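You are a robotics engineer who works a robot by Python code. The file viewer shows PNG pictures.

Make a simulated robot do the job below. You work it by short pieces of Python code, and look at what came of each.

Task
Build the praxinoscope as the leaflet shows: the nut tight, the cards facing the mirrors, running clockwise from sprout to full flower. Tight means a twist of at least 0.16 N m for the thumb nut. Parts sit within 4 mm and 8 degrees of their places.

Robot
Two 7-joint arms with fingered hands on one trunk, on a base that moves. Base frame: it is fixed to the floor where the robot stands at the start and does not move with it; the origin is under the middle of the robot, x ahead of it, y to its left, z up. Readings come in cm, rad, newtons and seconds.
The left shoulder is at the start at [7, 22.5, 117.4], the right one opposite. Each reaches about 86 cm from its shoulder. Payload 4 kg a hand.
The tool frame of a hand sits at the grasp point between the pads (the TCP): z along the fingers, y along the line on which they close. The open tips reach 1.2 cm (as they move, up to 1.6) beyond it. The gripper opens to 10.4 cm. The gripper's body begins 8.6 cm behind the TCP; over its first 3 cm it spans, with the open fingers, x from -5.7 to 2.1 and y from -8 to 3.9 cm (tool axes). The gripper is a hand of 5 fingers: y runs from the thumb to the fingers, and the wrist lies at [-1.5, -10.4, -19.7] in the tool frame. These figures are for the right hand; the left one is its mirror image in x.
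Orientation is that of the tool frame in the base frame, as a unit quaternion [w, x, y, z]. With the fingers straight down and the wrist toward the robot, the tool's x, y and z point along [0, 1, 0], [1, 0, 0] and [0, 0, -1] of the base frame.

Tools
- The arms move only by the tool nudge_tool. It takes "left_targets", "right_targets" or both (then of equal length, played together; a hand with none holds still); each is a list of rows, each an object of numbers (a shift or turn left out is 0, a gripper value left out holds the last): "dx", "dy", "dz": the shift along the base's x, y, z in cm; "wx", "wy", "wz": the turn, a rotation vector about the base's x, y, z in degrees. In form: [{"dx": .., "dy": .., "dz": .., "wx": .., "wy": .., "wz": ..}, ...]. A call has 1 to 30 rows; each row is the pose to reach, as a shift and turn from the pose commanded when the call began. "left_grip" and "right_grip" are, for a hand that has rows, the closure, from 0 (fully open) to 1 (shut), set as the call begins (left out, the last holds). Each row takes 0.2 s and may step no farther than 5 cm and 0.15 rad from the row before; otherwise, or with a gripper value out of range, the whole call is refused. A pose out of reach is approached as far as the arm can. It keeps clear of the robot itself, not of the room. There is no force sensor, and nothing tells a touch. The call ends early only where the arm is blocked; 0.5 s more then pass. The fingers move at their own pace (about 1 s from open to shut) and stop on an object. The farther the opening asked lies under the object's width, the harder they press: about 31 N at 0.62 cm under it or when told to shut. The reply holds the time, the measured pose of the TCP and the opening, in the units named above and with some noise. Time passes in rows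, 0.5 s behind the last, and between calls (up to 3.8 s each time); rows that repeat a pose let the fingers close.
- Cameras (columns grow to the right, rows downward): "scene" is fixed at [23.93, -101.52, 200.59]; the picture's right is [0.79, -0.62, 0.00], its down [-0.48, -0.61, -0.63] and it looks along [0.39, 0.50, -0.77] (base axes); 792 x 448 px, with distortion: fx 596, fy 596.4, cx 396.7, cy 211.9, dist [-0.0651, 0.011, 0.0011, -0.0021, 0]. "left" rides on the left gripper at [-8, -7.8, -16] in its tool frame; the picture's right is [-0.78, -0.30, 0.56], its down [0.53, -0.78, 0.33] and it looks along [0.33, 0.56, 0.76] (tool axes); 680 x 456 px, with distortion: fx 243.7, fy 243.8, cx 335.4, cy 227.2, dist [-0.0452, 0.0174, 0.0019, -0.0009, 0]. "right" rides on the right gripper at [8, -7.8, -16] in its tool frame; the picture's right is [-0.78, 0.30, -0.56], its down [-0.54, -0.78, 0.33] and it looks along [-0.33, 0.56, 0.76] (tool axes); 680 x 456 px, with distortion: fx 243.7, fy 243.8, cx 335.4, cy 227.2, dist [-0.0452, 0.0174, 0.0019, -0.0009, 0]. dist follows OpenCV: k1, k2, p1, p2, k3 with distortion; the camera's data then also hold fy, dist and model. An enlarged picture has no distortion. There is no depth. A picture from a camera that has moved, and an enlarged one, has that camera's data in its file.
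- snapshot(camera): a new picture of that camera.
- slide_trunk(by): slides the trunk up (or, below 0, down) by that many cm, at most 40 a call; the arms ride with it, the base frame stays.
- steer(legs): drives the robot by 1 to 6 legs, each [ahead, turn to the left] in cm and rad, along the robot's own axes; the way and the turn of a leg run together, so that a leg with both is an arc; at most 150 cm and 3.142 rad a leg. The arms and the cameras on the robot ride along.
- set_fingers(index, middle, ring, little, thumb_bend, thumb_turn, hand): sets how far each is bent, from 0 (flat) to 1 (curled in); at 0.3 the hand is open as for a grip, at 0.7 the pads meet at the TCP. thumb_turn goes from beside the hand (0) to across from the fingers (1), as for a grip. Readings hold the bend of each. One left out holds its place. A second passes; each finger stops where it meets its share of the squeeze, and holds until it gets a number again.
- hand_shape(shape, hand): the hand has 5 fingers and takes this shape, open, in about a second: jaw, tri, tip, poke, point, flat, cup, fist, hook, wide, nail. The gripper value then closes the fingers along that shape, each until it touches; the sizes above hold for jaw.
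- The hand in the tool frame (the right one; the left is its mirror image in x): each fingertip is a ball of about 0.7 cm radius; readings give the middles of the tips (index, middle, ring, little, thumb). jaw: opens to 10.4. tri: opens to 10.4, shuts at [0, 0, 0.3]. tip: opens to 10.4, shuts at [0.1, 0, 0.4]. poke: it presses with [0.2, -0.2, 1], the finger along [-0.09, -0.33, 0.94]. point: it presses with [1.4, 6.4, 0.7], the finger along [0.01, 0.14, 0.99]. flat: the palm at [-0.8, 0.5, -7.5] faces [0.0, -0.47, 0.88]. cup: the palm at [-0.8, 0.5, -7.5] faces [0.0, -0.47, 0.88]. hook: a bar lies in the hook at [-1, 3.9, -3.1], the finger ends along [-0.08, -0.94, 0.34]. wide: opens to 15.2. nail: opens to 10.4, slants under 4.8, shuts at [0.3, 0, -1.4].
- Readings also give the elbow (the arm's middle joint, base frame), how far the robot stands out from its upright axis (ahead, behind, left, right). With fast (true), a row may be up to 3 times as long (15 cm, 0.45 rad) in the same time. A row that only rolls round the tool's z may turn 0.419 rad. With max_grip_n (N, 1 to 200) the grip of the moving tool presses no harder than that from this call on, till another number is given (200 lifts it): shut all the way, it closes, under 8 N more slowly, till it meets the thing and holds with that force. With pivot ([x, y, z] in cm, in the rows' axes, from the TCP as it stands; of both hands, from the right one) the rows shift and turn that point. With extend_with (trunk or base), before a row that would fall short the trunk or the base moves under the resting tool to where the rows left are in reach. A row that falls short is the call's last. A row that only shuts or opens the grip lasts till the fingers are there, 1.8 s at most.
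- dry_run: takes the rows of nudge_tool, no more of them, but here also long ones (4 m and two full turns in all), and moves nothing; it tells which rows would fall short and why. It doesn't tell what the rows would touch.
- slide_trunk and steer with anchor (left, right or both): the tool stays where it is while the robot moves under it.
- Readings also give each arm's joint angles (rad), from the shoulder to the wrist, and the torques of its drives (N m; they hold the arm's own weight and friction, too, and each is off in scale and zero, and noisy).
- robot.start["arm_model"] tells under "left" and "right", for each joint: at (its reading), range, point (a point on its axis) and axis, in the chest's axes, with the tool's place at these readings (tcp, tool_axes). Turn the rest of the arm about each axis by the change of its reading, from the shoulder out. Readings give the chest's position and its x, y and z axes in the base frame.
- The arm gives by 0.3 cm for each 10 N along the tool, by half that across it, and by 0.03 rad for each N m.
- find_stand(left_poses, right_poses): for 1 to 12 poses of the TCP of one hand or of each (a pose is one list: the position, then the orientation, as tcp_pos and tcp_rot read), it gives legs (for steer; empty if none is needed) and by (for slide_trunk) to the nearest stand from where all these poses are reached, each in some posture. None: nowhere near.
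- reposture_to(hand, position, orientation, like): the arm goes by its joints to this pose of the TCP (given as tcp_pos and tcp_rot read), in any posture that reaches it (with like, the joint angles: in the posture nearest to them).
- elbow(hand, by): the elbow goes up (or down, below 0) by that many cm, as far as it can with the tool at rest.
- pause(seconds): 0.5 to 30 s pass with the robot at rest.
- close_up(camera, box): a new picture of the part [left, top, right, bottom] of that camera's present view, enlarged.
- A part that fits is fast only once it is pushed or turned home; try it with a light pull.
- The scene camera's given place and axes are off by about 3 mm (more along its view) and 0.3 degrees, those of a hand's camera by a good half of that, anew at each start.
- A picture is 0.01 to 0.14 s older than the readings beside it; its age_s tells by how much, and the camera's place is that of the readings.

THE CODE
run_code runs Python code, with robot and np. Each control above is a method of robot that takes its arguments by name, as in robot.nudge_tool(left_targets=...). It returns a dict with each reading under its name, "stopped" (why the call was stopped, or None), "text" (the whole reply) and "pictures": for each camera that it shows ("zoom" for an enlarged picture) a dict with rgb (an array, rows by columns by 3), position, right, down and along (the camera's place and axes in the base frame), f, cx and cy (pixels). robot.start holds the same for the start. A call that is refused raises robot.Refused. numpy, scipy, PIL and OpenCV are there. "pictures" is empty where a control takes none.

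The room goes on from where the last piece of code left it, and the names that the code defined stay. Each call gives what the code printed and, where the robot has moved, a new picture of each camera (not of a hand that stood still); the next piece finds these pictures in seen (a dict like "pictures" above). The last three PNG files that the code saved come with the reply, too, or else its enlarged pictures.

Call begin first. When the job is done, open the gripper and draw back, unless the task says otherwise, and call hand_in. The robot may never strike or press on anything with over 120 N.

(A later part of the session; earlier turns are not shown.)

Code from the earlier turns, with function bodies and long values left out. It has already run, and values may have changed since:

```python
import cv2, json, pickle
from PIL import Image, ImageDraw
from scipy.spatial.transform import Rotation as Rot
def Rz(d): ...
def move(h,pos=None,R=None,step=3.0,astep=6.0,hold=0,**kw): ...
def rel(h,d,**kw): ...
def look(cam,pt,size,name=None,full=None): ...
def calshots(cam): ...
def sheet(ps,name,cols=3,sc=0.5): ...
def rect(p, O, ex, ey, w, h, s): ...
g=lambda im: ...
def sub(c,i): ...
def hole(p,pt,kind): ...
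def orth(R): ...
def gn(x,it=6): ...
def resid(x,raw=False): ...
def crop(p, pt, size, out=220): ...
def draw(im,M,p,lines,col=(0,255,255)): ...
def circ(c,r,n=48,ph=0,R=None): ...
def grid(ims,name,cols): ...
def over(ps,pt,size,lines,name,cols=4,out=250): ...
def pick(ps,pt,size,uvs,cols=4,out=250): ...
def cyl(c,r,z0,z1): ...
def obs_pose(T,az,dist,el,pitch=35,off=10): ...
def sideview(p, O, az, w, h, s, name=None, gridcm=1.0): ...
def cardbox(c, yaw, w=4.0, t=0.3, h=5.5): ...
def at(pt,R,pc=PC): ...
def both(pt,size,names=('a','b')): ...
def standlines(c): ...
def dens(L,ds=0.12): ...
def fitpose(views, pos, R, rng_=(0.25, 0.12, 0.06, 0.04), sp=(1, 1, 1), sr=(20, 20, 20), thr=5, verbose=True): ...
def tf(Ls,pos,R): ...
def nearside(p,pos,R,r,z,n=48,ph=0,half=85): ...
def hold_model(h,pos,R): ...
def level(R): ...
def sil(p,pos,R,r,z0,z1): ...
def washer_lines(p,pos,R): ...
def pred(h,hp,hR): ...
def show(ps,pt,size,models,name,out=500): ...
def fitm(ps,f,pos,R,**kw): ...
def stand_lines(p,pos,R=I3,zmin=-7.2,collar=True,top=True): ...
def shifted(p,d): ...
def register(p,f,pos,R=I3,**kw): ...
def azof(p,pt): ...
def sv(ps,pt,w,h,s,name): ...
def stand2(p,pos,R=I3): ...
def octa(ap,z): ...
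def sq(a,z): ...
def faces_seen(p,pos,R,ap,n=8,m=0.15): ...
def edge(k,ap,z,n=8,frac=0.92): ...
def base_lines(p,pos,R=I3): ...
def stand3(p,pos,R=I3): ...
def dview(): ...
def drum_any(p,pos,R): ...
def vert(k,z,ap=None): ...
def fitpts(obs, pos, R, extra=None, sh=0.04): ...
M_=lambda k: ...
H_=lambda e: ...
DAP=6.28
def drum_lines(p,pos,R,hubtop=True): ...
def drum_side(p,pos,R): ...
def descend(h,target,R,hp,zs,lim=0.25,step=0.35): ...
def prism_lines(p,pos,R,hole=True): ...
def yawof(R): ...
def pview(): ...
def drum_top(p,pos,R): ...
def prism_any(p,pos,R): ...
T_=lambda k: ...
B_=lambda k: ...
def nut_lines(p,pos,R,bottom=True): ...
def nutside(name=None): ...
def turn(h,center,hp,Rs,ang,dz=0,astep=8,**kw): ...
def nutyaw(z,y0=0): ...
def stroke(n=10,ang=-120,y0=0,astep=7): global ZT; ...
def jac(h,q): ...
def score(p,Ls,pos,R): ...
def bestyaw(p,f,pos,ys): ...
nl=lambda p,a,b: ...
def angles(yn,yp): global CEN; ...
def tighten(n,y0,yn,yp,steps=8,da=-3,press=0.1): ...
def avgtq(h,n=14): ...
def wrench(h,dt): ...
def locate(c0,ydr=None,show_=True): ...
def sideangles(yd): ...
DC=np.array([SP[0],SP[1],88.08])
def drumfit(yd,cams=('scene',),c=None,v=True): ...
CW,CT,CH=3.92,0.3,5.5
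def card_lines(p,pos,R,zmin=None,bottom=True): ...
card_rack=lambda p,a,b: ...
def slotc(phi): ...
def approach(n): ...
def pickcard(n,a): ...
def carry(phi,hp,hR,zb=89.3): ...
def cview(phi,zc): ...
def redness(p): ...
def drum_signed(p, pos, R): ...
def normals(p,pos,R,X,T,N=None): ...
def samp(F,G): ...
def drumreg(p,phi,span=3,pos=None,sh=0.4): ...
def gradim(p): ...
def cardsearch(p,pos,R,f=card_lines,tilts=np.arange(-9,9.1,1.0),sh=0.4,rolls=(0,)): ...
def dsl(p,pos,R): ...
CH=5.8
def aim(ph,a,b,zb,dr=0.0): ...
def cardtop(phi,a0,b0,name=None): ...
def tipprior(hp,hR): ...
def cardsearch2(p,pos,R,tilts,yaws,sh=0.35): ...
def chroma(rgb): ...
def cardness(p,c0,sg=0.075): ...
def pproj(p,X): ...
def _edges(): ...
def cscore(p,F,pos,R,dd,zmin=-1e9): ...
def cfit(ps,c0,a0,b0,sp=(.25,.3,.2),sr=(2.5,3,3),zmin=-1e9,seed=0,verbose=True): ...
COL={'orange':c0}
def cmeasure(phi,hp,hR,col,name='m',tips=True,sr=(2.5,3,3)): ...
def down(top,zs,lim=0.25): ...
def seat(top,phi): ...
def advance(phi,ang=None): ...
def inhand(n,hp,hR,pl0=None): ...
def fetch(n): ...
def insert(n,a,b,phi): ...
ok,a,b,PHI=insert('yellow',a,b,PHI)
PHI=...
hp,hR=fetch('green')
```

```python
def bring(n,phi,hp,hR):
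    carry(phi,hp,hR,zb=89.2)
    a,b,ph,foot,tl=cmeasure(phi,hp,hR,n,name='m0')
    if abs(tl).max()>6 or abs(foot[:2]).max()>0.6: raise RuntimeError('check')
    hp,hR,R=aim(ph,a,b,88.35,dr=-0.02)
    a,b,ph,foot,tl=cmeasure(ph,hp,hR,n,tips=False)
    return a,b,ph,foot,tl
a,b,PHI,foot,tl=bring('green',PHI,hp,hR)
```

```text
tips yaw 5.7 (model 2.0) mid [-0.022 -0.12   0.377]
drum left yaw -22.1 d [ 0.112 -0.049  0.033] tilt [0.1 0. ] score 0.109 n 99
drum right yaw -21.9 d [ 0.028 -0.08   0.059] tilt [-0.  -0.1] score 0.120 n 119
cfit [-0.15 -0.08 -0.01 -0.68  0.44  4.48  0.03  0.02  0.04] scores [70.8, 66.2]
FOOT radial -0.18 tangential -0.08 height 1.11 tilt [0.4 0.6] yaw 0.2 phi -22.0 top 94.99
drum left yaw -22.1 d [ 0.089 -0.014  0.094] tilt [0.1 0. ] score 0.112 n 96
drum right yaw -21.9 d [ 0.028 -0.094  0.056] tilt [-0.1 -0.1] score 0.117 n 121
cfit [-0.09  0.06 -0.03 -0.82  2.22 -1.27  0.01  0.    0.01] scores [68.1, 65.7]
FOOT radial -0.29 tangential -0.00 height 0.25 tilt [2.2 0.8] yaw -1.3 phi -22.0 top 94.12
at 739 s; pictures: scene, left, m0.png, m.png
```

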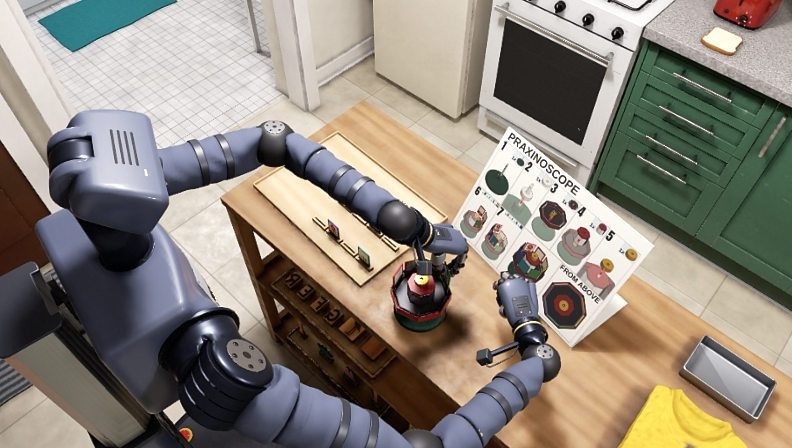

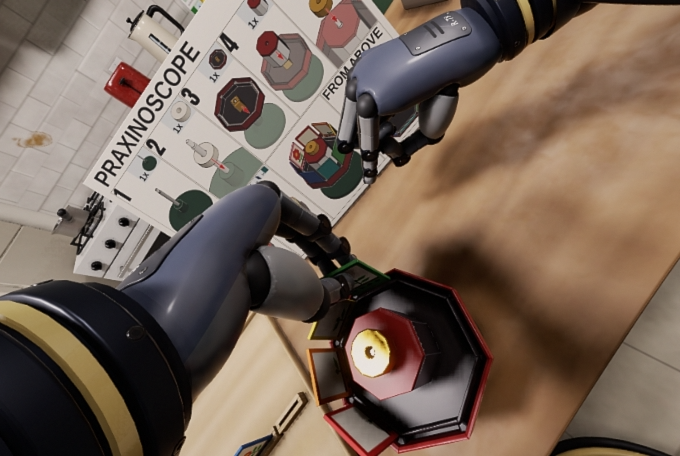

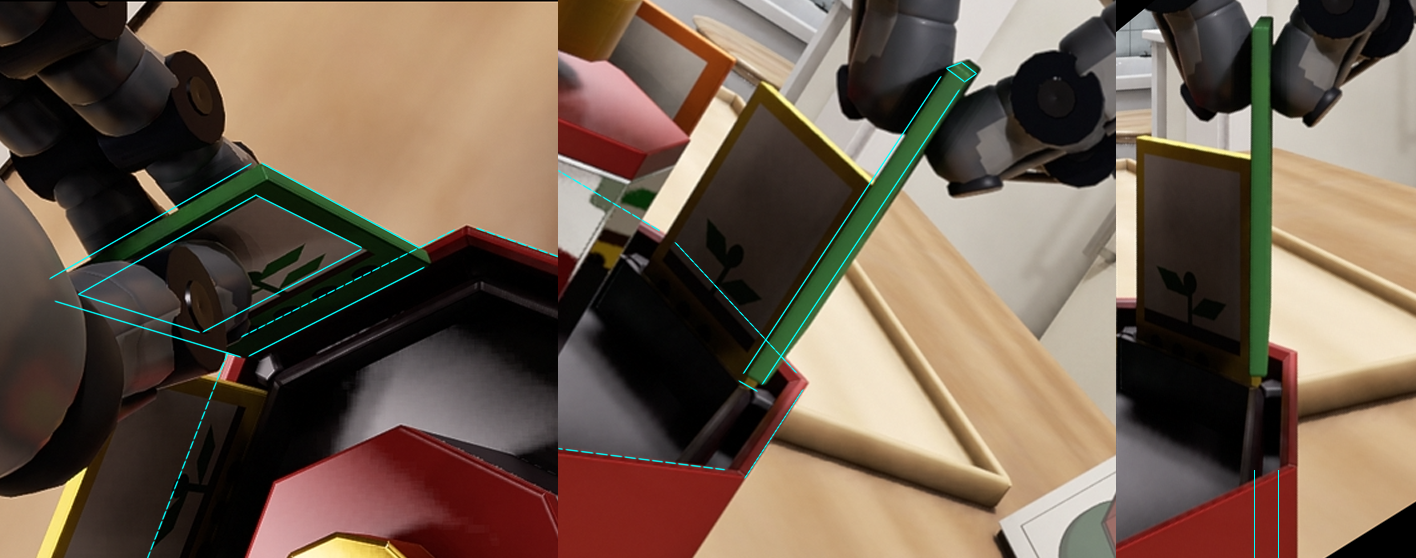

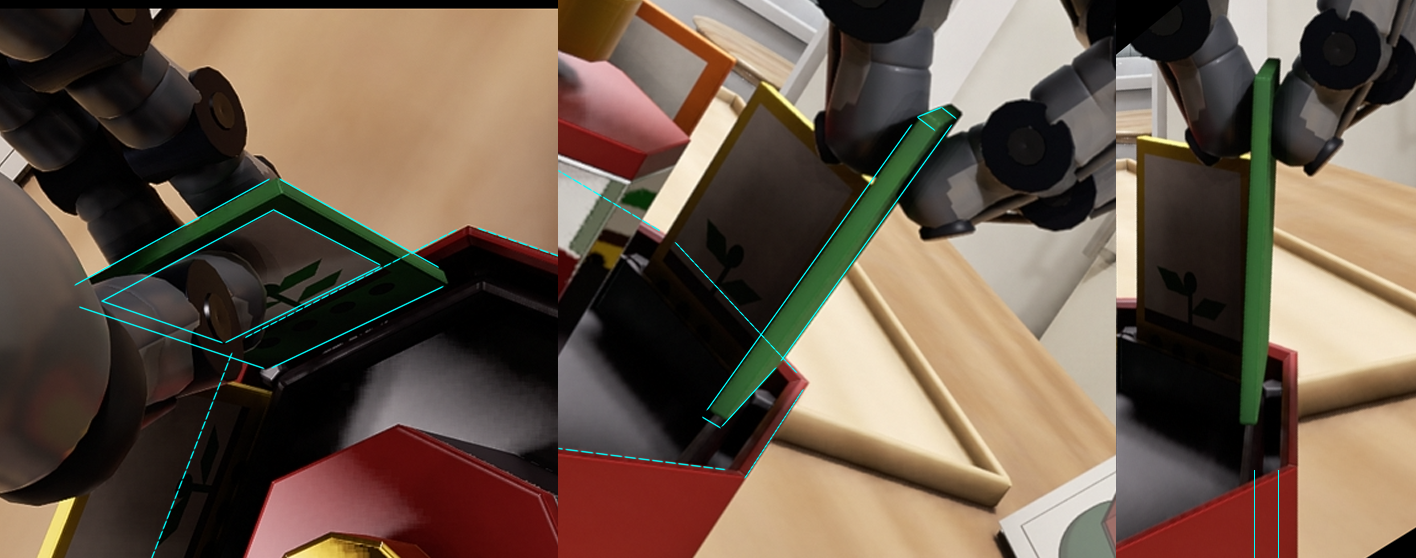

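```python
def settle(n,a,b,ph,tries=4):
    for k in range(tries):
        hp,hR,R=aim(ph,a,b,88.35,dr=-0.02)
        a,b,ph,foot,tl=cmeasure(ph,hp,hR,n,tips=False)
        if -0.11<foot[0]<0.07 and abs(foot[1])<0.12 and abs(tl).max()<1.2 and abs(yawof(b)-ph)<1.5: return True,a,b,ph
    return False,a,b,ph
ok,a,b,PHI=settle('green',a,b,PHI); print(ok)
```

```text
drum left yaw -22.0 d [ 0.068 -0.134 -0.11 ] tilt [0. 0.] score 0.095 n 67
drum right yaw -21.9 d [ 0.038 -0.096  0.052] tilt [-0.  -0.1] score 0.121 n 120
cfit [ 0.16  0.21  0.11  0.22  0.17 -0.1   0.    0.01  0.03] scores [71.5, 67.0]
FOOT radial 0.12 tangential 0.22 height 0.38 tilt [ 0.2 -0.2] yaw -0.1 phi -21.9 top 94.26
drum left yaw -22.2 d [-0.008 -0.046  0.055] tilt [0.1 0. ] score 0.096 n 77
drum right yaw -21.8 d [ 0.031 -0.094  0.05 ] tilt [-0.  -0.1] score 0.118 n 119
cfit [-0.01 -0.05 -0.06  0.36 -0.14 -0.13  0.02  0.02  0.03] scores [70.7, 65.3]
FOOT radial -0.02 tangential -0.02 height 0.21 tilt [-0.1 -0.4] yaw -0.0 phi -22.0 top 94.09
True
at 741 s; pictures: scene, m.png
```

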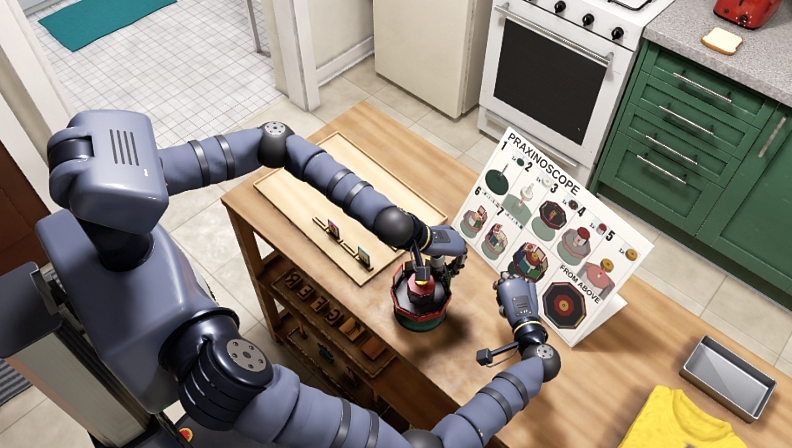

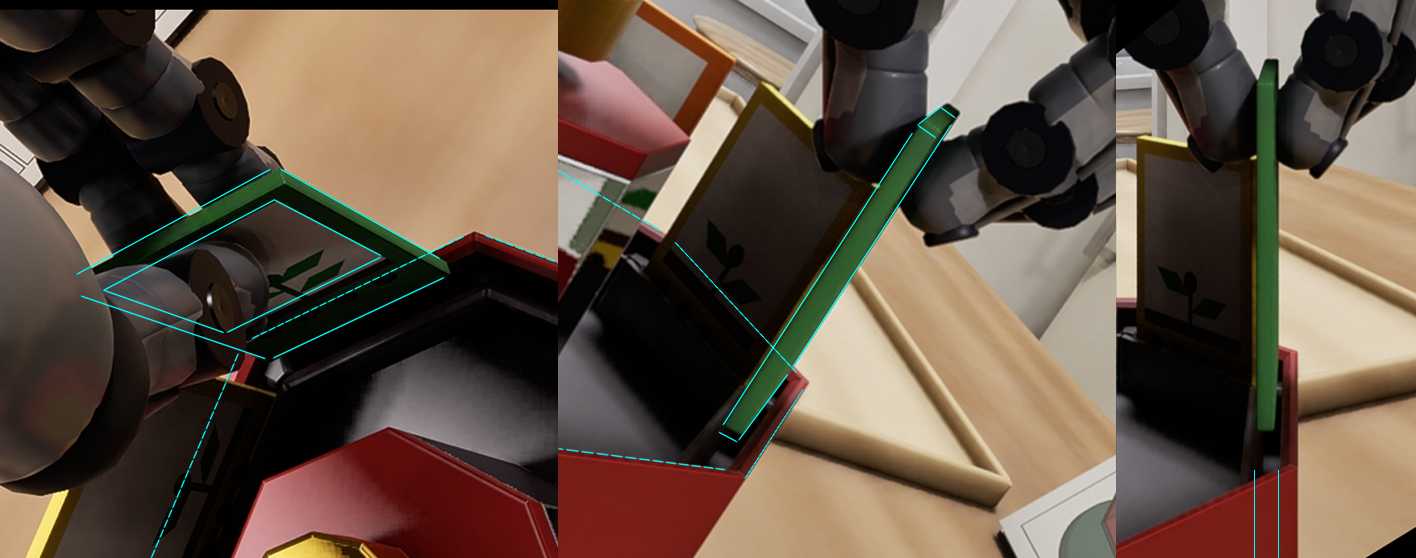

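```python
ok,a,b,PHI=insert('green',a,b,PHI)
if ok:
    s=seat(a[2],PHI); w,d=advance(PHI); PHI=yawof(d[1]); Image.fromarray(np.hstack([s[:450],w['rgb'][:450]])).save('r.png')
```

```text
z 93.70 err [0.01  0.019 0.142] dtq [ 0.3  0.4  0.5 -0.3 -0.1  0.1  0.1]
z 93.30 err [ 0.08  -0.041  0.302] dtq [ 1.3 -1.  -0.2 -0.5  0.1 -0.  -0. ]
z 93.00 err [-0.06  -0.071  0.302] dtq [-0.2 -0.2 -0.2 -0.9  0.1  0.   0. ]
z 92.70 err [-0.06  -0.031  0.352] dtq [-0.4  0.3 -0.8 -0.5  0.2  0.  -0.1]
z 92.35 err [-0.04   0.029  0.332] dtq [-1.1  0.1 -1.  -0.1  0.4 -0.   0. ]
held up
drum left yaw -25.2 d [-0.177 -0.106 -0.197] tilt [0. 0.] score 0.047 n 55
drum right yaw -29.9 d [ 0.161 -0.077 -0.024] tilt [ 0.1 -0. ] score 0.075 n 108
cfit [ -0.15  -0.02   0.42 -10.83  -0.33  -6.49  -0.07   0.02  -0.04] scores [55.8, 43.6]
FOOT radial -0.13 tangential -0.37 height -1.03 tilt [-0.8 10.4] yaw -1.0 phi -27.5 top 92.75
CHECK
at 744 s; pictures: scene, left, m.png
```

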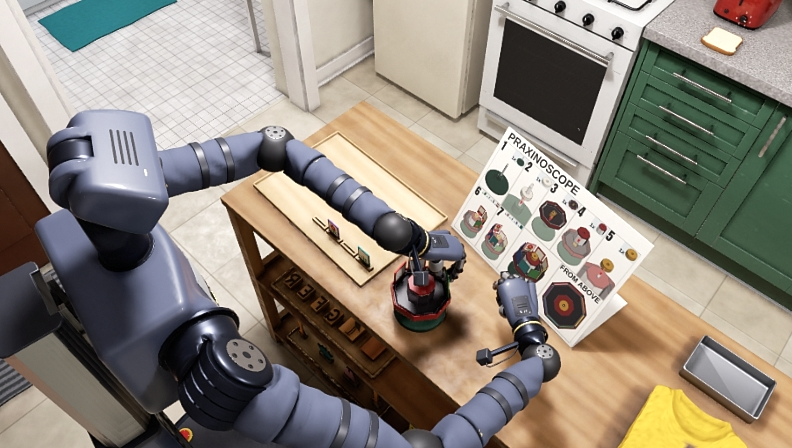

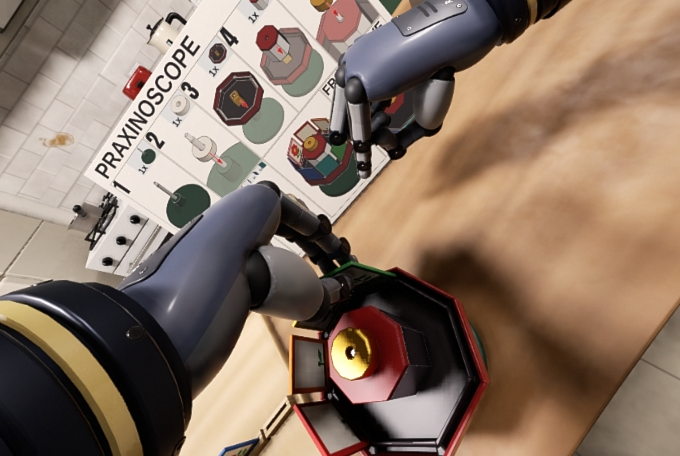

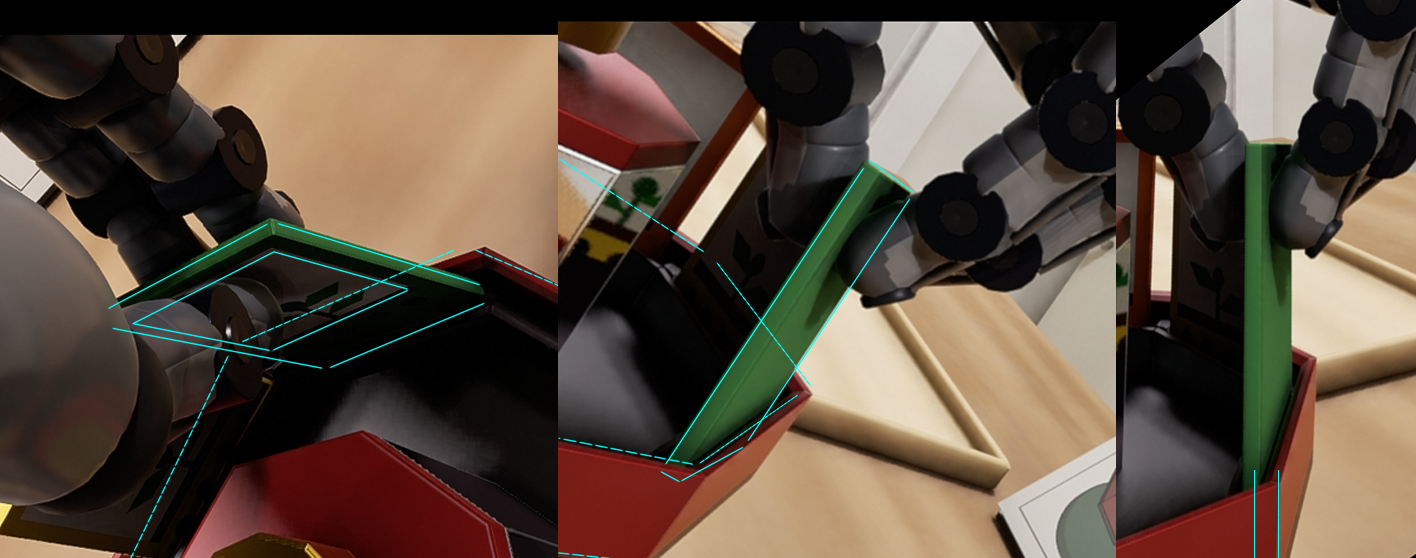

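```python
hp,hR=hold_model('left',a,b)
rel('left',[0,0,2.1],step=0.35,hold=1)
pl,pr,wl,wr=cview(-30,91); ps=look('scene',DC+[0,0,2],20)
Image.fromarray(np.hstack([wl['rgb'][:448],wr['rgb'][:448]])).save('m.png'); Image.fromarray(ps['rgb']).save('s.png')
dr=drumreg(wr,-30,4)
```

```text
drum right yaw -27.1 d [ 0.001 -0.099  0.089] tilt [-0.1 -0. ] score 0.112 n 111
at 746 s; pictures: scene, left, m.png, s.png
```

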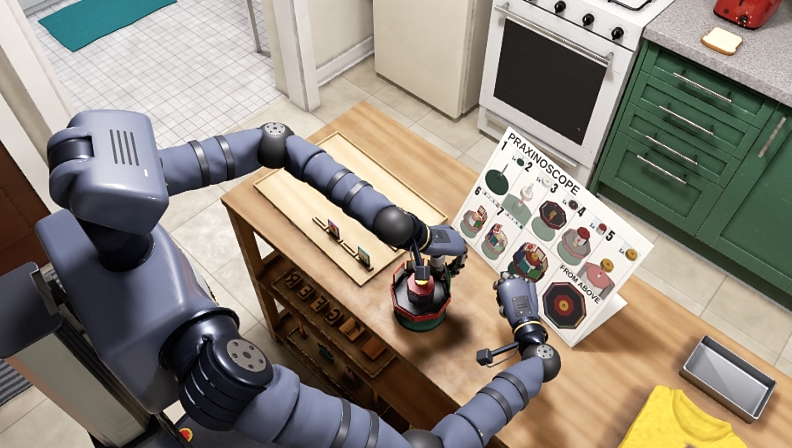

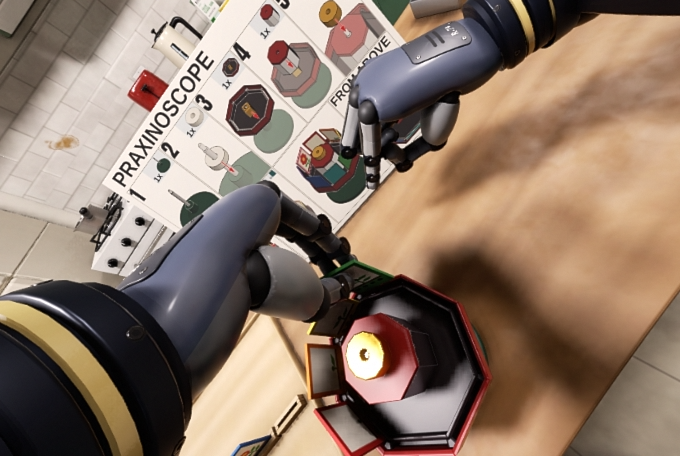

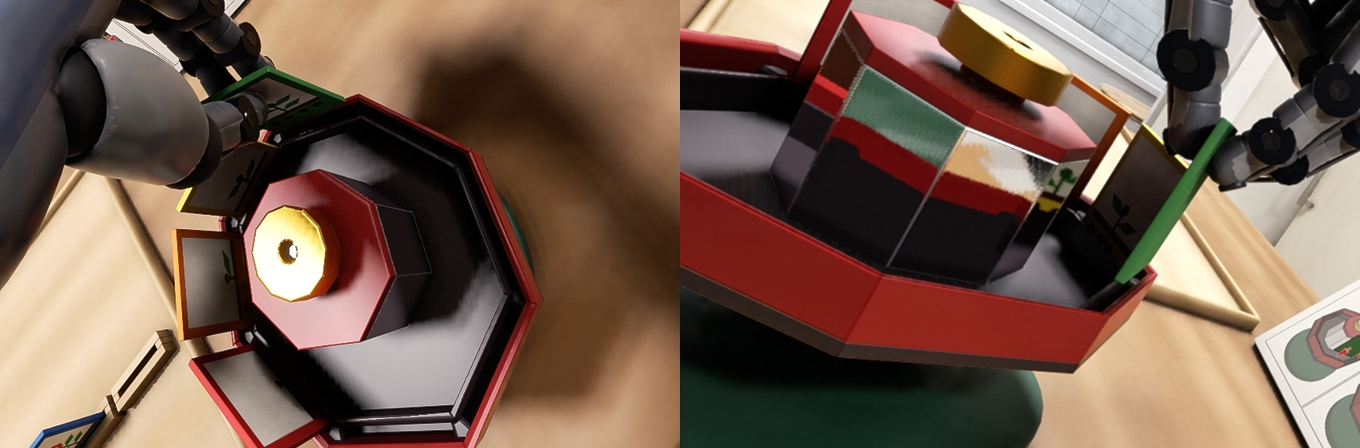

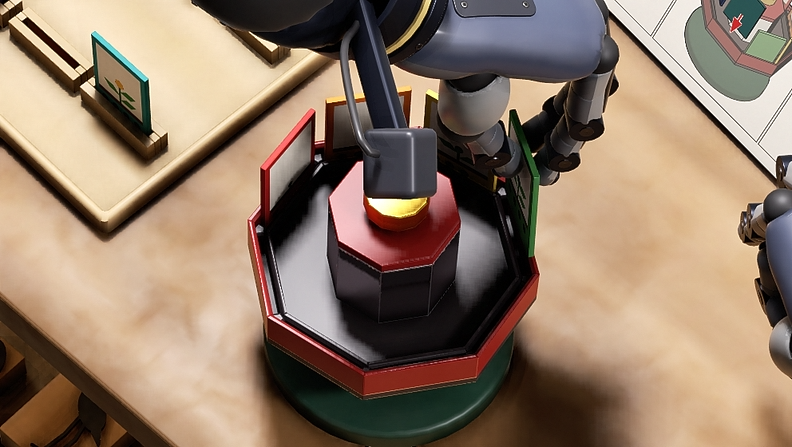

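```python
NOCC=3
def drum_signed(p,pos,R):
    fs=faces_seen(p,pos,R,DAP); f0=faces_seen(p,pos,R,DAP,m=0); X=[];T=[];N=[]
    def add(L,n):
        x,t=dens(L,0.2); X.append(x);T.append(t);N.append(np.tile(n,(len(x),1)))
    v=R.T@(p['position']-pos)
    for k in range(8):
        nn=Rz(45*k)@[1,0,0]; w=v-nn*DAP; el=np.arctan2(w[2],abs(w@nn)); occ=1<=k<=NOCC
        if k not in f0:
            if not occ: add(edge(k,6.3,-0.1) if el>0.8 else edge(k,6.19,0.02),-nn)
        elif not(occ and k==NOCC): add(edge(k,6.0,-0.12) if el>0.8 else edge(k,6.16,0.02),nn)
        if k in fs and w@nn/np.linalg.norm(w)>0.45: add(edge(k,6.3,-1.76),np.array([0,0,1.]))
    return np.vstack(X),np.vstack(T),np.vstack(N)
def cfit3(ps,sig,c0,a0,b0,sp=(.25,.3,.2),sr=(2.5,3,3),zmin=-1e9,seed=0):
    rg=np.random.default_rng(seed); F0=[cardness(p,c0) for p in ps]; piv=np.array([0,0,-1.2]); S=np.r_[sp,sr,np.repeat(sig,2)]; mu=np.zeros(len(S)); n=700
    def poses(x):
        R=b0@Rot.from_rotvec(np.radians(x[:,3:6])).as_matrix(); return a0+b0@piv+x[:,:3]@b0.T-R@piv,R
    C=np.diag(S**2)
    for it,dd in enumerate([.14]*6+[.1]*6+[.07]*6+[.05]*12):
        x=rg.multivariate_normal(mu,C,n); pos,R=poses(x); s=-0.3*((x[:,:6]/S[:6])**2).sum(1)-1.0*((x[:,6:]/S[6:])**2).sum(1); parts=[]
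        for k,(p,F) in enumerate(zip(ps,F0)):
            sc=p['f']/((a0-p['position'])@p['along']); Fb=cv2.GaussianBlur(F,(0,0),max(0.5,dd*sc*0.5))
            parts.append(cscore(p,Fb,pos+x[:,6+2*k,None]*p['right']+x[:,7+2*k,None]*p['down'],R,dd,zmin)); s=s+parts[-1]
        e=x[np.argsort(-s)[:70]]; C=0.5*((e-mu).T@(e-mu))/70+0.5*C; mu=e.mean(0); n=400
    pos,R=poses(mu[None]); i=s.argmax()
    print('cfit',np.round(mu,2),'scores',[round(float(q[i]),1) for q in parts])
    return pos[0],R[0],[shifted(p,mu[6+2*k]*p['right']+mu[7+2*k]*p['down']) for k,p in enumerate(ps)]
def cmeasure(phi,hp,hR,col,name='m',tips=True,sr=(2.5,3,3),span=2):
    if tips: hp,hR=tipprior(hp,hR)
    a0,b0=pred('left',hp,hR); pl,pr,wl,wr=cview(phi,(a0[2]-2.9+87.5)/2+1.3); ps=look('scene',DC+[0,0,2],17)
    dr=drumreg(wr,phi,span); ds=drumreg(ps,yawof(dr[1]),1); dl=drumreg(wl,yawof(dr[1]),1); ph=float(np.median([yawof(d[1]) for d in (dl,dr,ds)]))
    ql=shifted(pl,dl[0]-DC); qr=shifted(pr,dr[0]-DC); qs=shifted(ps,ds[0]-DC)
    a,b,qq=cfit3([ql,qr,qs],[0.07,0.03,0.03],COL[col],a0,b0,sr=sr,zmin=87.6)
    foot=Rz(-ph)@(a+b@[0,0,-CH]-slotc(ph)); tl=np.degrees((Rz(-ph)@b[:,2])[:2])
    print('FOOT radial %.2f tangential %.2f height %.2f'%tuple(foot),'tilt',np.round(tl,1),'yaw %.1f'%(yawof(b)-ph),'phi %.1f'%ph,'top %.2f'%a[2])
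    if name:
        e=Rz(ph)@[1,0,0]; t=Rz(ph)@[0,1,0]; O=slotc(ph)-t*CW/2
        s=rect(qr,O-2.0*e+[0,0,7.5],e,[0,0,-1],4,9.3,55).copy()
        for dx in (-0.2,0.2): cv2.line(s,(int(110+dx*55),430),(int(110+dx*55),510),(0,255,255),1)
        ims=[draw(*crop(p,slotc(ph)+[0,0,2.8],9.5,500),p,tf(card_lines(p,a,b),a,b)+tf(dsl(p,DC,d[1]),DC,d[1])) for p,d in [(ql,dl),(qr,dr),(qs,ds)]]
        Image.fromarray(np.hstack(ims+[s[:500]])).save(name+'.png')
    return a,b,ph,foot,tl
a,b,PHI,foot,tl=cmeasure(-27,hp,hR,'green',sr=(4,3,4))
```

```text
tips yaw 7.1 (model 9.4) mid [ 0.045 -0.128  0.275]
drum right yaw -27.1 d [-0.002 -0.102  0.094] tilt [-0.1 -0. ] score 0.160 n 100
drum scene yaw -27.4 d [0.009 0.014 0.024] tilt [ 0.  -0.1] score 0.202 n 125
drum left yaw -27.6 d [ 0.114  0.067 -0.043] tilt [-0.  0.] score 0.157 n 93
cfit [-0.05 -0.09 -0.39  4.68  0.85  1.76 -0.04 -0.04 -0.02 -0.    0.01  0.  ] scores [75.5, 60.4, 65.7]
FOOT radial -0.00 tangential -0.17 height 0.65 tilt [-0.2  5.8] yaw 2.0 phi -27.4 top 94.50
at 746 s; pictures: m.png
```

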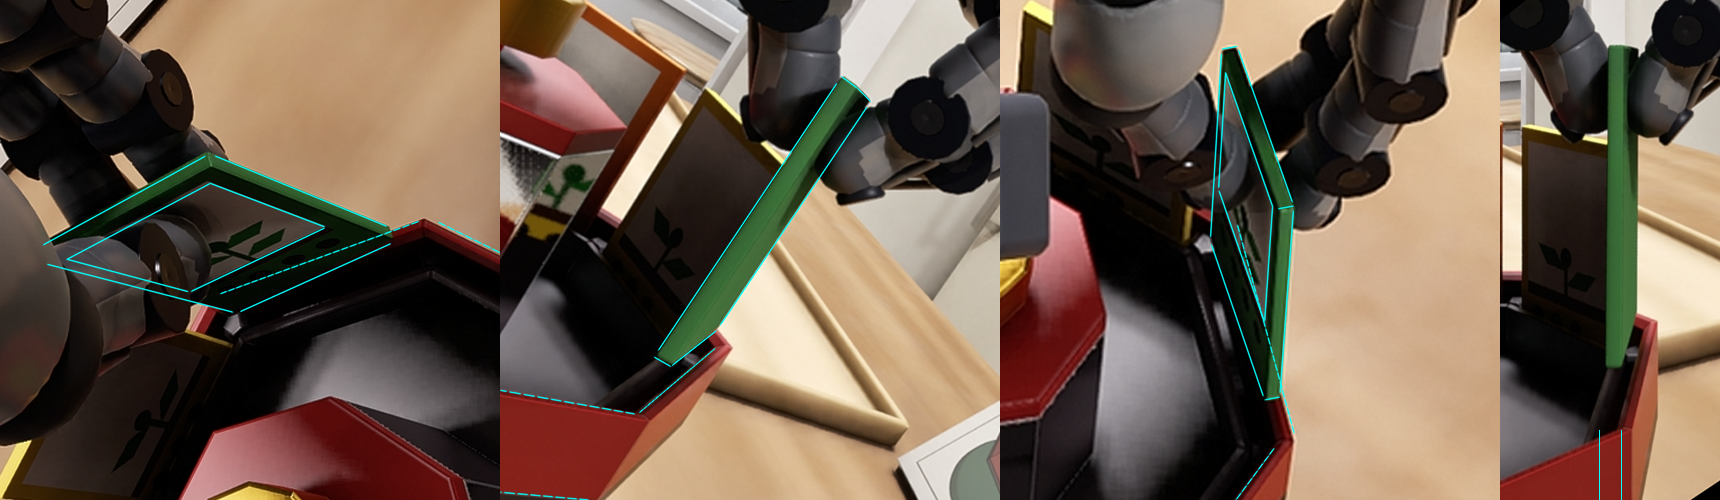

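```python
def settle(n,a,b,ph,tries=4):
    for k in range(tries):
        hp,hR,R=aim(ph,a,b,88.3,dr=0.0)
        a,b,ph,foot,tl=cmeasure(ph,hp,hR,n,tips=False)
        if abs(foot[0])<0.08 and abs(foot[1])<0.07 and abs(tl).max()<1.0 and abs(yawof(b)-ph)<1.5: return True,a,b,ph
    return False,a,b,ph
ok,a,b,PHI=settle('green',a,b,PHI); print(ok)
```

```text
drum right yaw -26.3 d [-0.039 -0.039  0.052] tilt [-0.  -0.1] score 0.168 n 106
drum scene yaw -27.5 d [0.013 0.016 0.027] tilt [ 0.1 -0. ] score 0.201 n 128
drum left yaw -27.6 d [ 0.04  -0.047 -0.012] tilt [ 0. -0.] score 0.136 n 62
cfit [ 0.04  0.15  0.11  0.6  -0.52  2.15  0.07 -0.05  0.01 -0.   -0.01 -0.01] scores [71.0, 63.2, 58.2]
FOOT radial 0.08 tangential 0.21 height 0.33 tilt [-0.5 -0.6] yaw 2.2 phi -27.5 top 94.21
drum right yaw -26.9 d [ 0.001 -0.083  0.082] tilt [-0.  -0.1] score 0.164 n 100
drum scene yaw -27.3 d [0.01  0.031 0.003] tilt [ 0.1 -0.1] score 0.199 n 127
drum left yaw -27.7 d [0.004 0.117 0.074] tilt [ 0.1 -0. ] score 0.141 n 75
cfit [-0.07 -0.09  0.04  0.16  0.09  0.07  0.04 -0.02  0.   -0.01 -0.   -0.  ] scores [73.8, 60.7, 61.8]
FOOT radial -0.07 tangential -0.10 height 0.26 tilt [ 0.1 -0.2] yaw -0.1 phi -27.3 top 94.14
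drum right yaw -26.8 d [-0.057  0.037  0.007] tilt [ 0.1 -0.1] score 0.170 n 93
drum scene yaw -27.4 d [0.01  0.019 0.021] tilt [ 0.1 -0.1] score 0.202 n 128
drum left yaw -27.4 d [ 0.054 -0.018 -0.119] tilt [-0. -0.] score 0.142 n 83
cfit [ 0.06  0.15 -0.    0.35  0.05 -0.18  0.03  0.01  0.03  0.01 -0.03  0.  ] scores [72.4, 61.1, 58.8]
FOOT radial 0.06 tangential 0.18 height 0.22 tilt [ 0.  -0.4] yaw -0.1 phi -27.4 top 94.10
drum right yaw -26.7 d [-0.007 -0.076  0.076] tilt [-0.1 -0.1] score 0.166 n 101
drum scene yaw -27.3 d [0.009 0.026 0.01 ] tilt [ 0.1 -0.1] score 0.199 n 125
drum left yaw -27.4 d [0.036 0.069 0.061] tilt [ 0.1 -0. ] score 0.133 n 68
cfit [-0.05 -0.09 -0.07 -0.24  0.18 -0.28  0.02 -0.03 -0.01 -0.01  0.   -0.  ] scores [73.1, 61.0, 61.7]
FOOT radial -0.06 tangential -0.12 height 0.15 tilt [0.2 0.2] yaw -0.3 phi -27.3 top 94.03
False
at 749 s; pictures: scene, left, m.png
```

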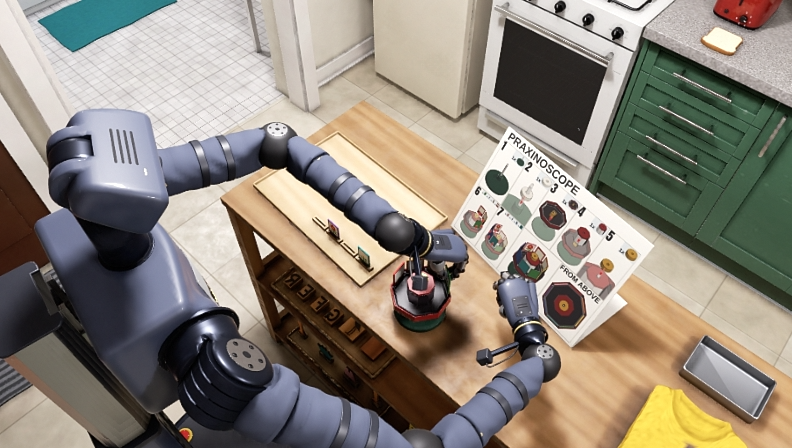

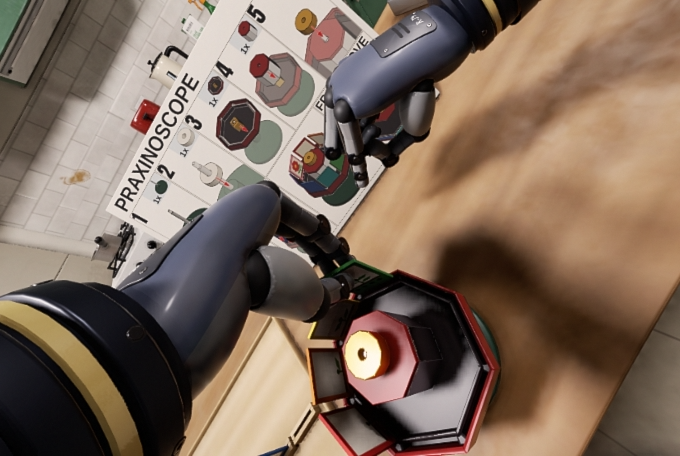

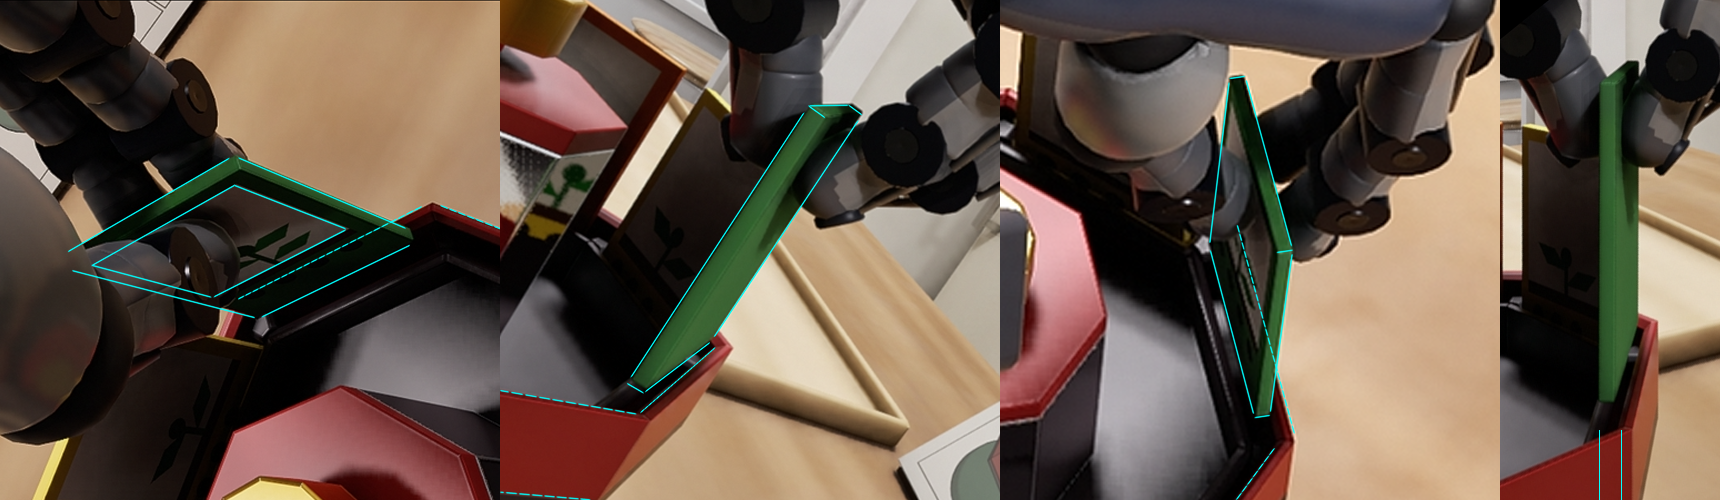

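```python
def fine(n,a,b,ph,zf=87.68,tries=5):
    for k in range(tries):
        foot=Rz(-ph)@(a+b@[0,0,-CH]-slotc(ph)); g=0.7 if k==0 else 0.4
        hp,hR=hold_model('left',a,b); dR=Rot.from_matrix(Rz(ph)@b.T).as_rotvec(); Rn=Rot.from_rotvec(dR*(0.7 if np.degrees(np.linalg.norm(dR))>0.8 else 0)).as_matrix()@b
        ft=slotc(ph)+Rz(ph)@[foot[0]*(1-g),0.02+(foot[1]-0.02)*(1-g),0]; ft[2]=zf if k==0 else DC[2]+foot[2]
        R=Rn@hR.T; move('left',at(ft+Rn@[0,0,CH],R,hp),R,step=0.3,astep=1.5,hold=1)
        a,b,ph,foot,tl=cmeasure(ph,hp,hR,n,tips=False)
        if abs(foot[0])<0.09 and -0.05<foot[1]<0.09 and abs(tl).max()<1.2 and abs(yawof(b)-ph)<1.5: return True,a,b,ph
    return False,a,b,ph
ok,a,b,PHI=fine('green',a,b,PHI); print(ok)
```

```text
drum right yaw -27.1 d [ 0.007 -0.092  0.078] tilt [-0.1 -0.1] score 0.169 n 102
drum scene yaw -27.3 d [0.011 0.018 0.017] tilt [ 0.1 -0.1] score 0.198 n 124
drum left yaw -27.2 d [ 0.059  0.069 -0.091] tilt [-0. -0.] score 0.148 n 84
cfit [-0.03 -0.04  0.07 -0.29  0.14  0.09 -0.07 -0.03 -0.01 -0.   -0.    0.01] scores [66.4, 57.5, 58.2]
FOOT radial -0.06 tangential -0.09 height -0.33 tilt [0.3 0.5] yaw -0.3 phi -27.2 top 93.55
drum right yaw -27.1 d [-0.002 -0.092  0.087] tilt [-0.1 -0. ] score 0.173 n 106
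drum scene yaw -27.3 d [0.009 0.02  0.015] tilt [ 0.1 -0.1] score 0.198 n 123
drum left yaw -27.2 d [ 0.018  0.029 -0.04 ] tilt [-0. -0.] score 0.146 n 83
cfit [-0.03  0.01 -0.05 -0.01 -0.28 -0.03 -0.07 -0.03 -0.01 -0.    0.    0.01] scores [60.5, 61.8, 57.6]
FOOT radial -0.04 tangential -0.04 height -0.38 tilt [0.  0.5] yaw -0.4 phi -27.2 top 93.50
True
at 750 s; pictures: scene, left, m.png
```

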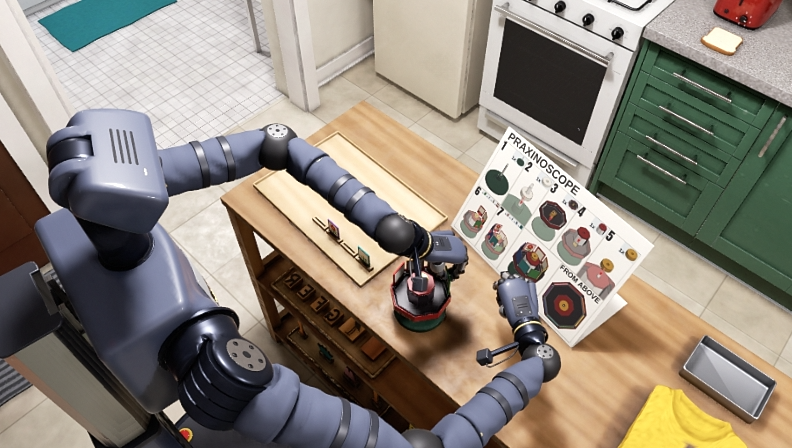

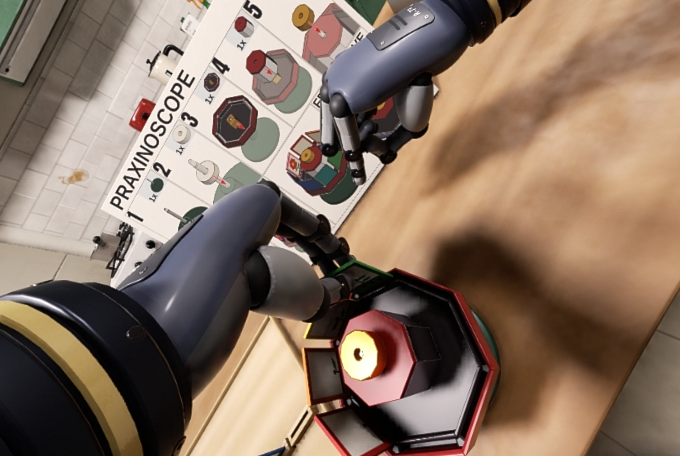

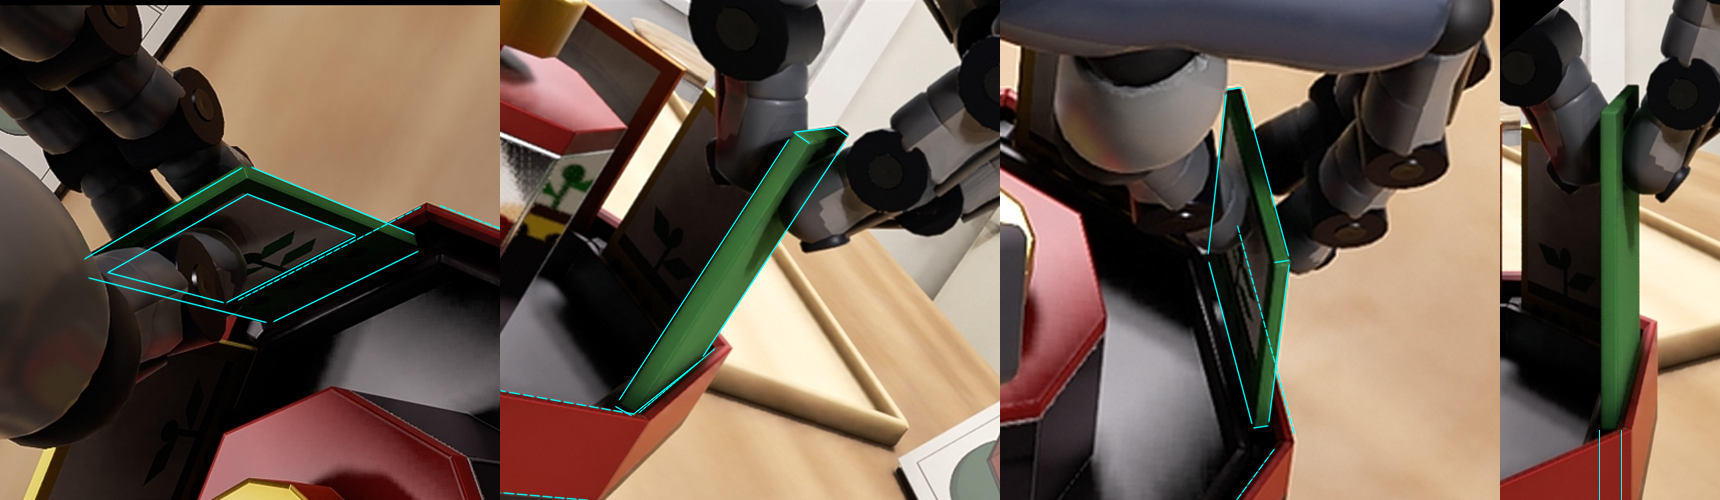

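```python
def insert(n,a,b,phi):
    hp,hR=hold_model('left',a,b); foot=Rz(-phi)@(a+b@[0,0,-CH]-slotc(phi))
    rel('left',Rz(phi)@[0,np.clip(0.5*(0.02-foot[1]),-0.03,0.03),-0.15]); 
    ok=down(a[2]-0.15,[93.1,92.85])
    a,b,ph,foot,tl=cmeasure(phi,hp,hR,n,tips=False)
    ok=ok and abs(a[2]-92.85)<0.2 and abs(tl).max()<2.0 and abs(foot[:2]).max()<0.2
    if ok:
        hp,hR=hold_model('left',a,b); ok=down(a[2],[92.6,92.35]); a,b,ph,foot,tl=cmeasure(ph,hp,hR,n,tips=False)
        ok=ok and abs(a[2]-92.35)<0.2 and abs(tl).max()<2.5 and abs(foot[:2]).max()<0.3
    print('OK' if ok else 'CHECK'); return ok,a,b,ph
ok,a,b,PHI=insert('green',a,b,PHI)
if ok:
    s=seat(a[2],PHI); NOCC=4; w,d=advance(PHI); PHI=yawof(d[1]); Image.fromarray(np.hstack([s[:450],w['rgb'][:450]])).save('r.png')
```

```text
z 93.10 err [-0.035  0.064  0.269] dtq [-0.1  1.6  0.3  0.4  0.  -0.  -0.1]
z 92.85 err [0.075 0.024 0.309] dtq [ 0.9  1.4  0.3  0.1 -0.   0.   0. ]
drum right yaw -26.8 d [ 0.044 -0.097  0.13 ] tilt [-0.1 -0. ] score 0.173 n 107
drum scene yaw -27.2 d [0.011 0.02  0.013] tilt [ 0.1 -0.1] score 0.201 n 124
drum left yaw -27.1 d [ 0.261  0.071 -0.05 ] tilt [ 0. -0.] score 0.128 n 76
cfit [ 0.    0.02 -0.05 -0.   -0.07  0.25 -0.06 -0.02 -0.01  0.    0.    0.  ] scores [50.4, 43.7, 48.2]
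FOOT radial -0.03 tangential 0.00 height -1.08 tilt [-0.   0.5] yaw -0.2 phi -27.1 top 92.80
z 92.60 err [ 0.065 -0.046  0.249] dtq [-1.  -0.4 -0.4  0.1  0.  -0.1 -0.2]
z 92.35 err [-0.115 -0.076  0.269] dtq [-1.  -0.3 -0.5  0.5 -0.  -0.2  0. ]
drum right yaw -27.0 d [ 0.025 -0.123  0.093] tilt [-0.1 -0.1] score 0.172 n 108
drum scene yaw -27.1 d [0.017 0.015 0.017] tilt [ 0.1 -0.1] score 0.203 n 124
drum left yaw -26.9 d [ 0.077 -0.131 -0.079] tilt [ 0. -0.] score 0.140 n 70
cfit [ 0.01 -0.01  0.04 -0.06  0.22  0.04 -0.07 -0.01 -0.01 -0.    0.01  0.01] scores [46.1, 40.6, 46.1]
FOOT radial -0.03 tangential -0.02 height -1.49 tilt [0.2 0.6] yaw -0.3 phi -27.0 top 92.39
OK
z 92.00 err [-0.015 -0.026  0.198] dtq [ 0.  -0.7 -0.2  0.2  0.   0.1 -0. ]
z 91.75 err [-0.025 -0.146  0.408] dtq [-1.4  0.2 -1.1 -0.2  0.3 -0.1 -0. ]
z 91.50 err [-0.145 -0.026  0.598] dtq [-2.   0.  -1.3 -0.5  0.6 -0.2 -0.1]
drum right yaw -27.6 d [0.155 0.005 0.005] tilt [0. 0.] score 0.163 n 114
(array([ 0.012, -0.103,  0.328]), array([-0.499, -0.148, -0.183]))
w 1.26
drum right yaw -21.4 d [ 0.027 -0.098  0.094] tilt [-0.1  0. ] score 0.179 n 95
at 764 s; pictures: scene, left, m.png, r.png
```

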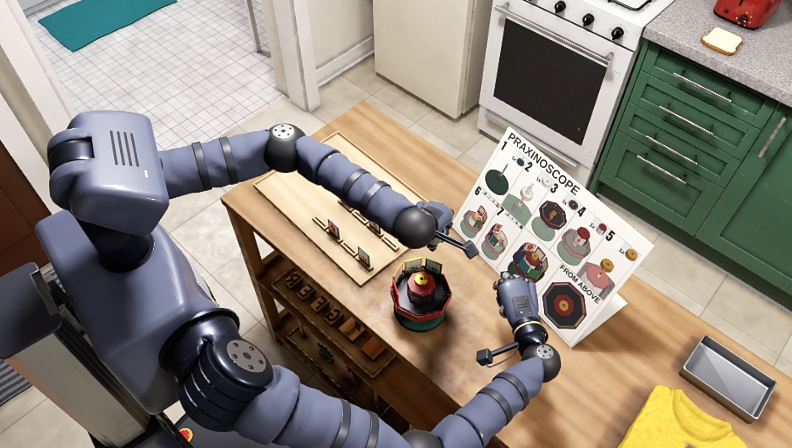

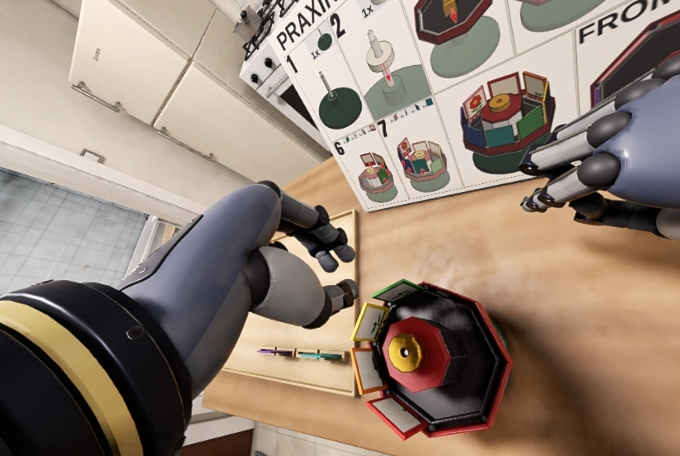

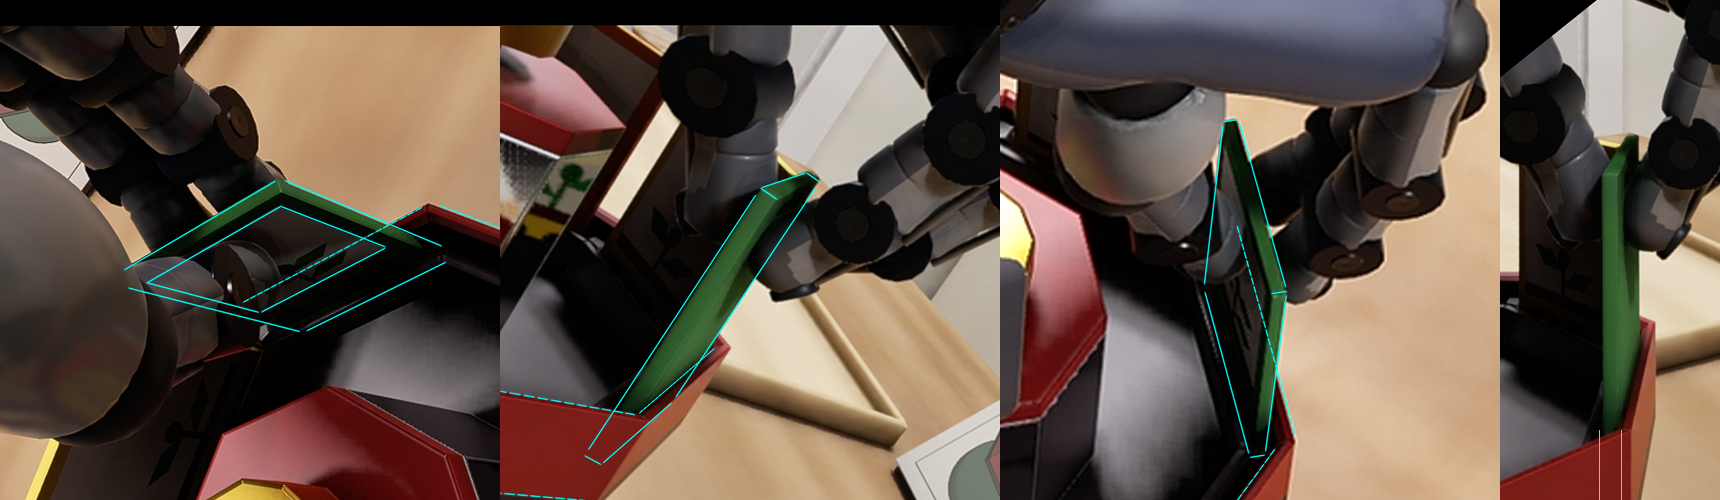

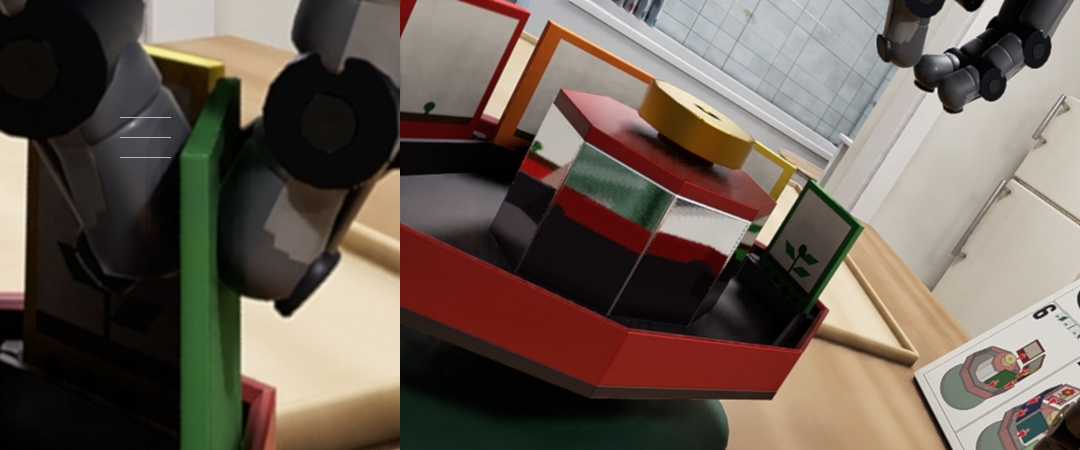

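```python
hp,hR=fetch('teal'); print(hp,hR)
```

```text
fit [ 67.187 -32.895  86.305] tilt [0.078 0.193] yaw 5.7 n [143] med 0.002 in 0.97
colour [0.153 0.423 0.422]
w 0.04 [[-0.88, 0.62, 0.39], [0.76, 0.57, 0.37], [0.01, -0.78, 0.27]]
w 0.04 [[-0.88, 0.62, 0.39], [0.76, 0.57, 0.37], [-0.14, -0.84, 0.32]]
tips yaw -1.7 (model -0.0) mid [-0.1   -0.122  0.35 ]
cfit [-0.2   0.2  -0.06 -0.17  3.64  3.32 -0.    0.   -0.  ] scores [59.2]
[ 0.176 -0.21  -0.754] [[ 0.074  0.997  0.006]
 [ 0.995 -0.074  0.063]
 [ 0.064  0.001 -0.998]]
at 773 s; pictures: scene, left, l.png
```

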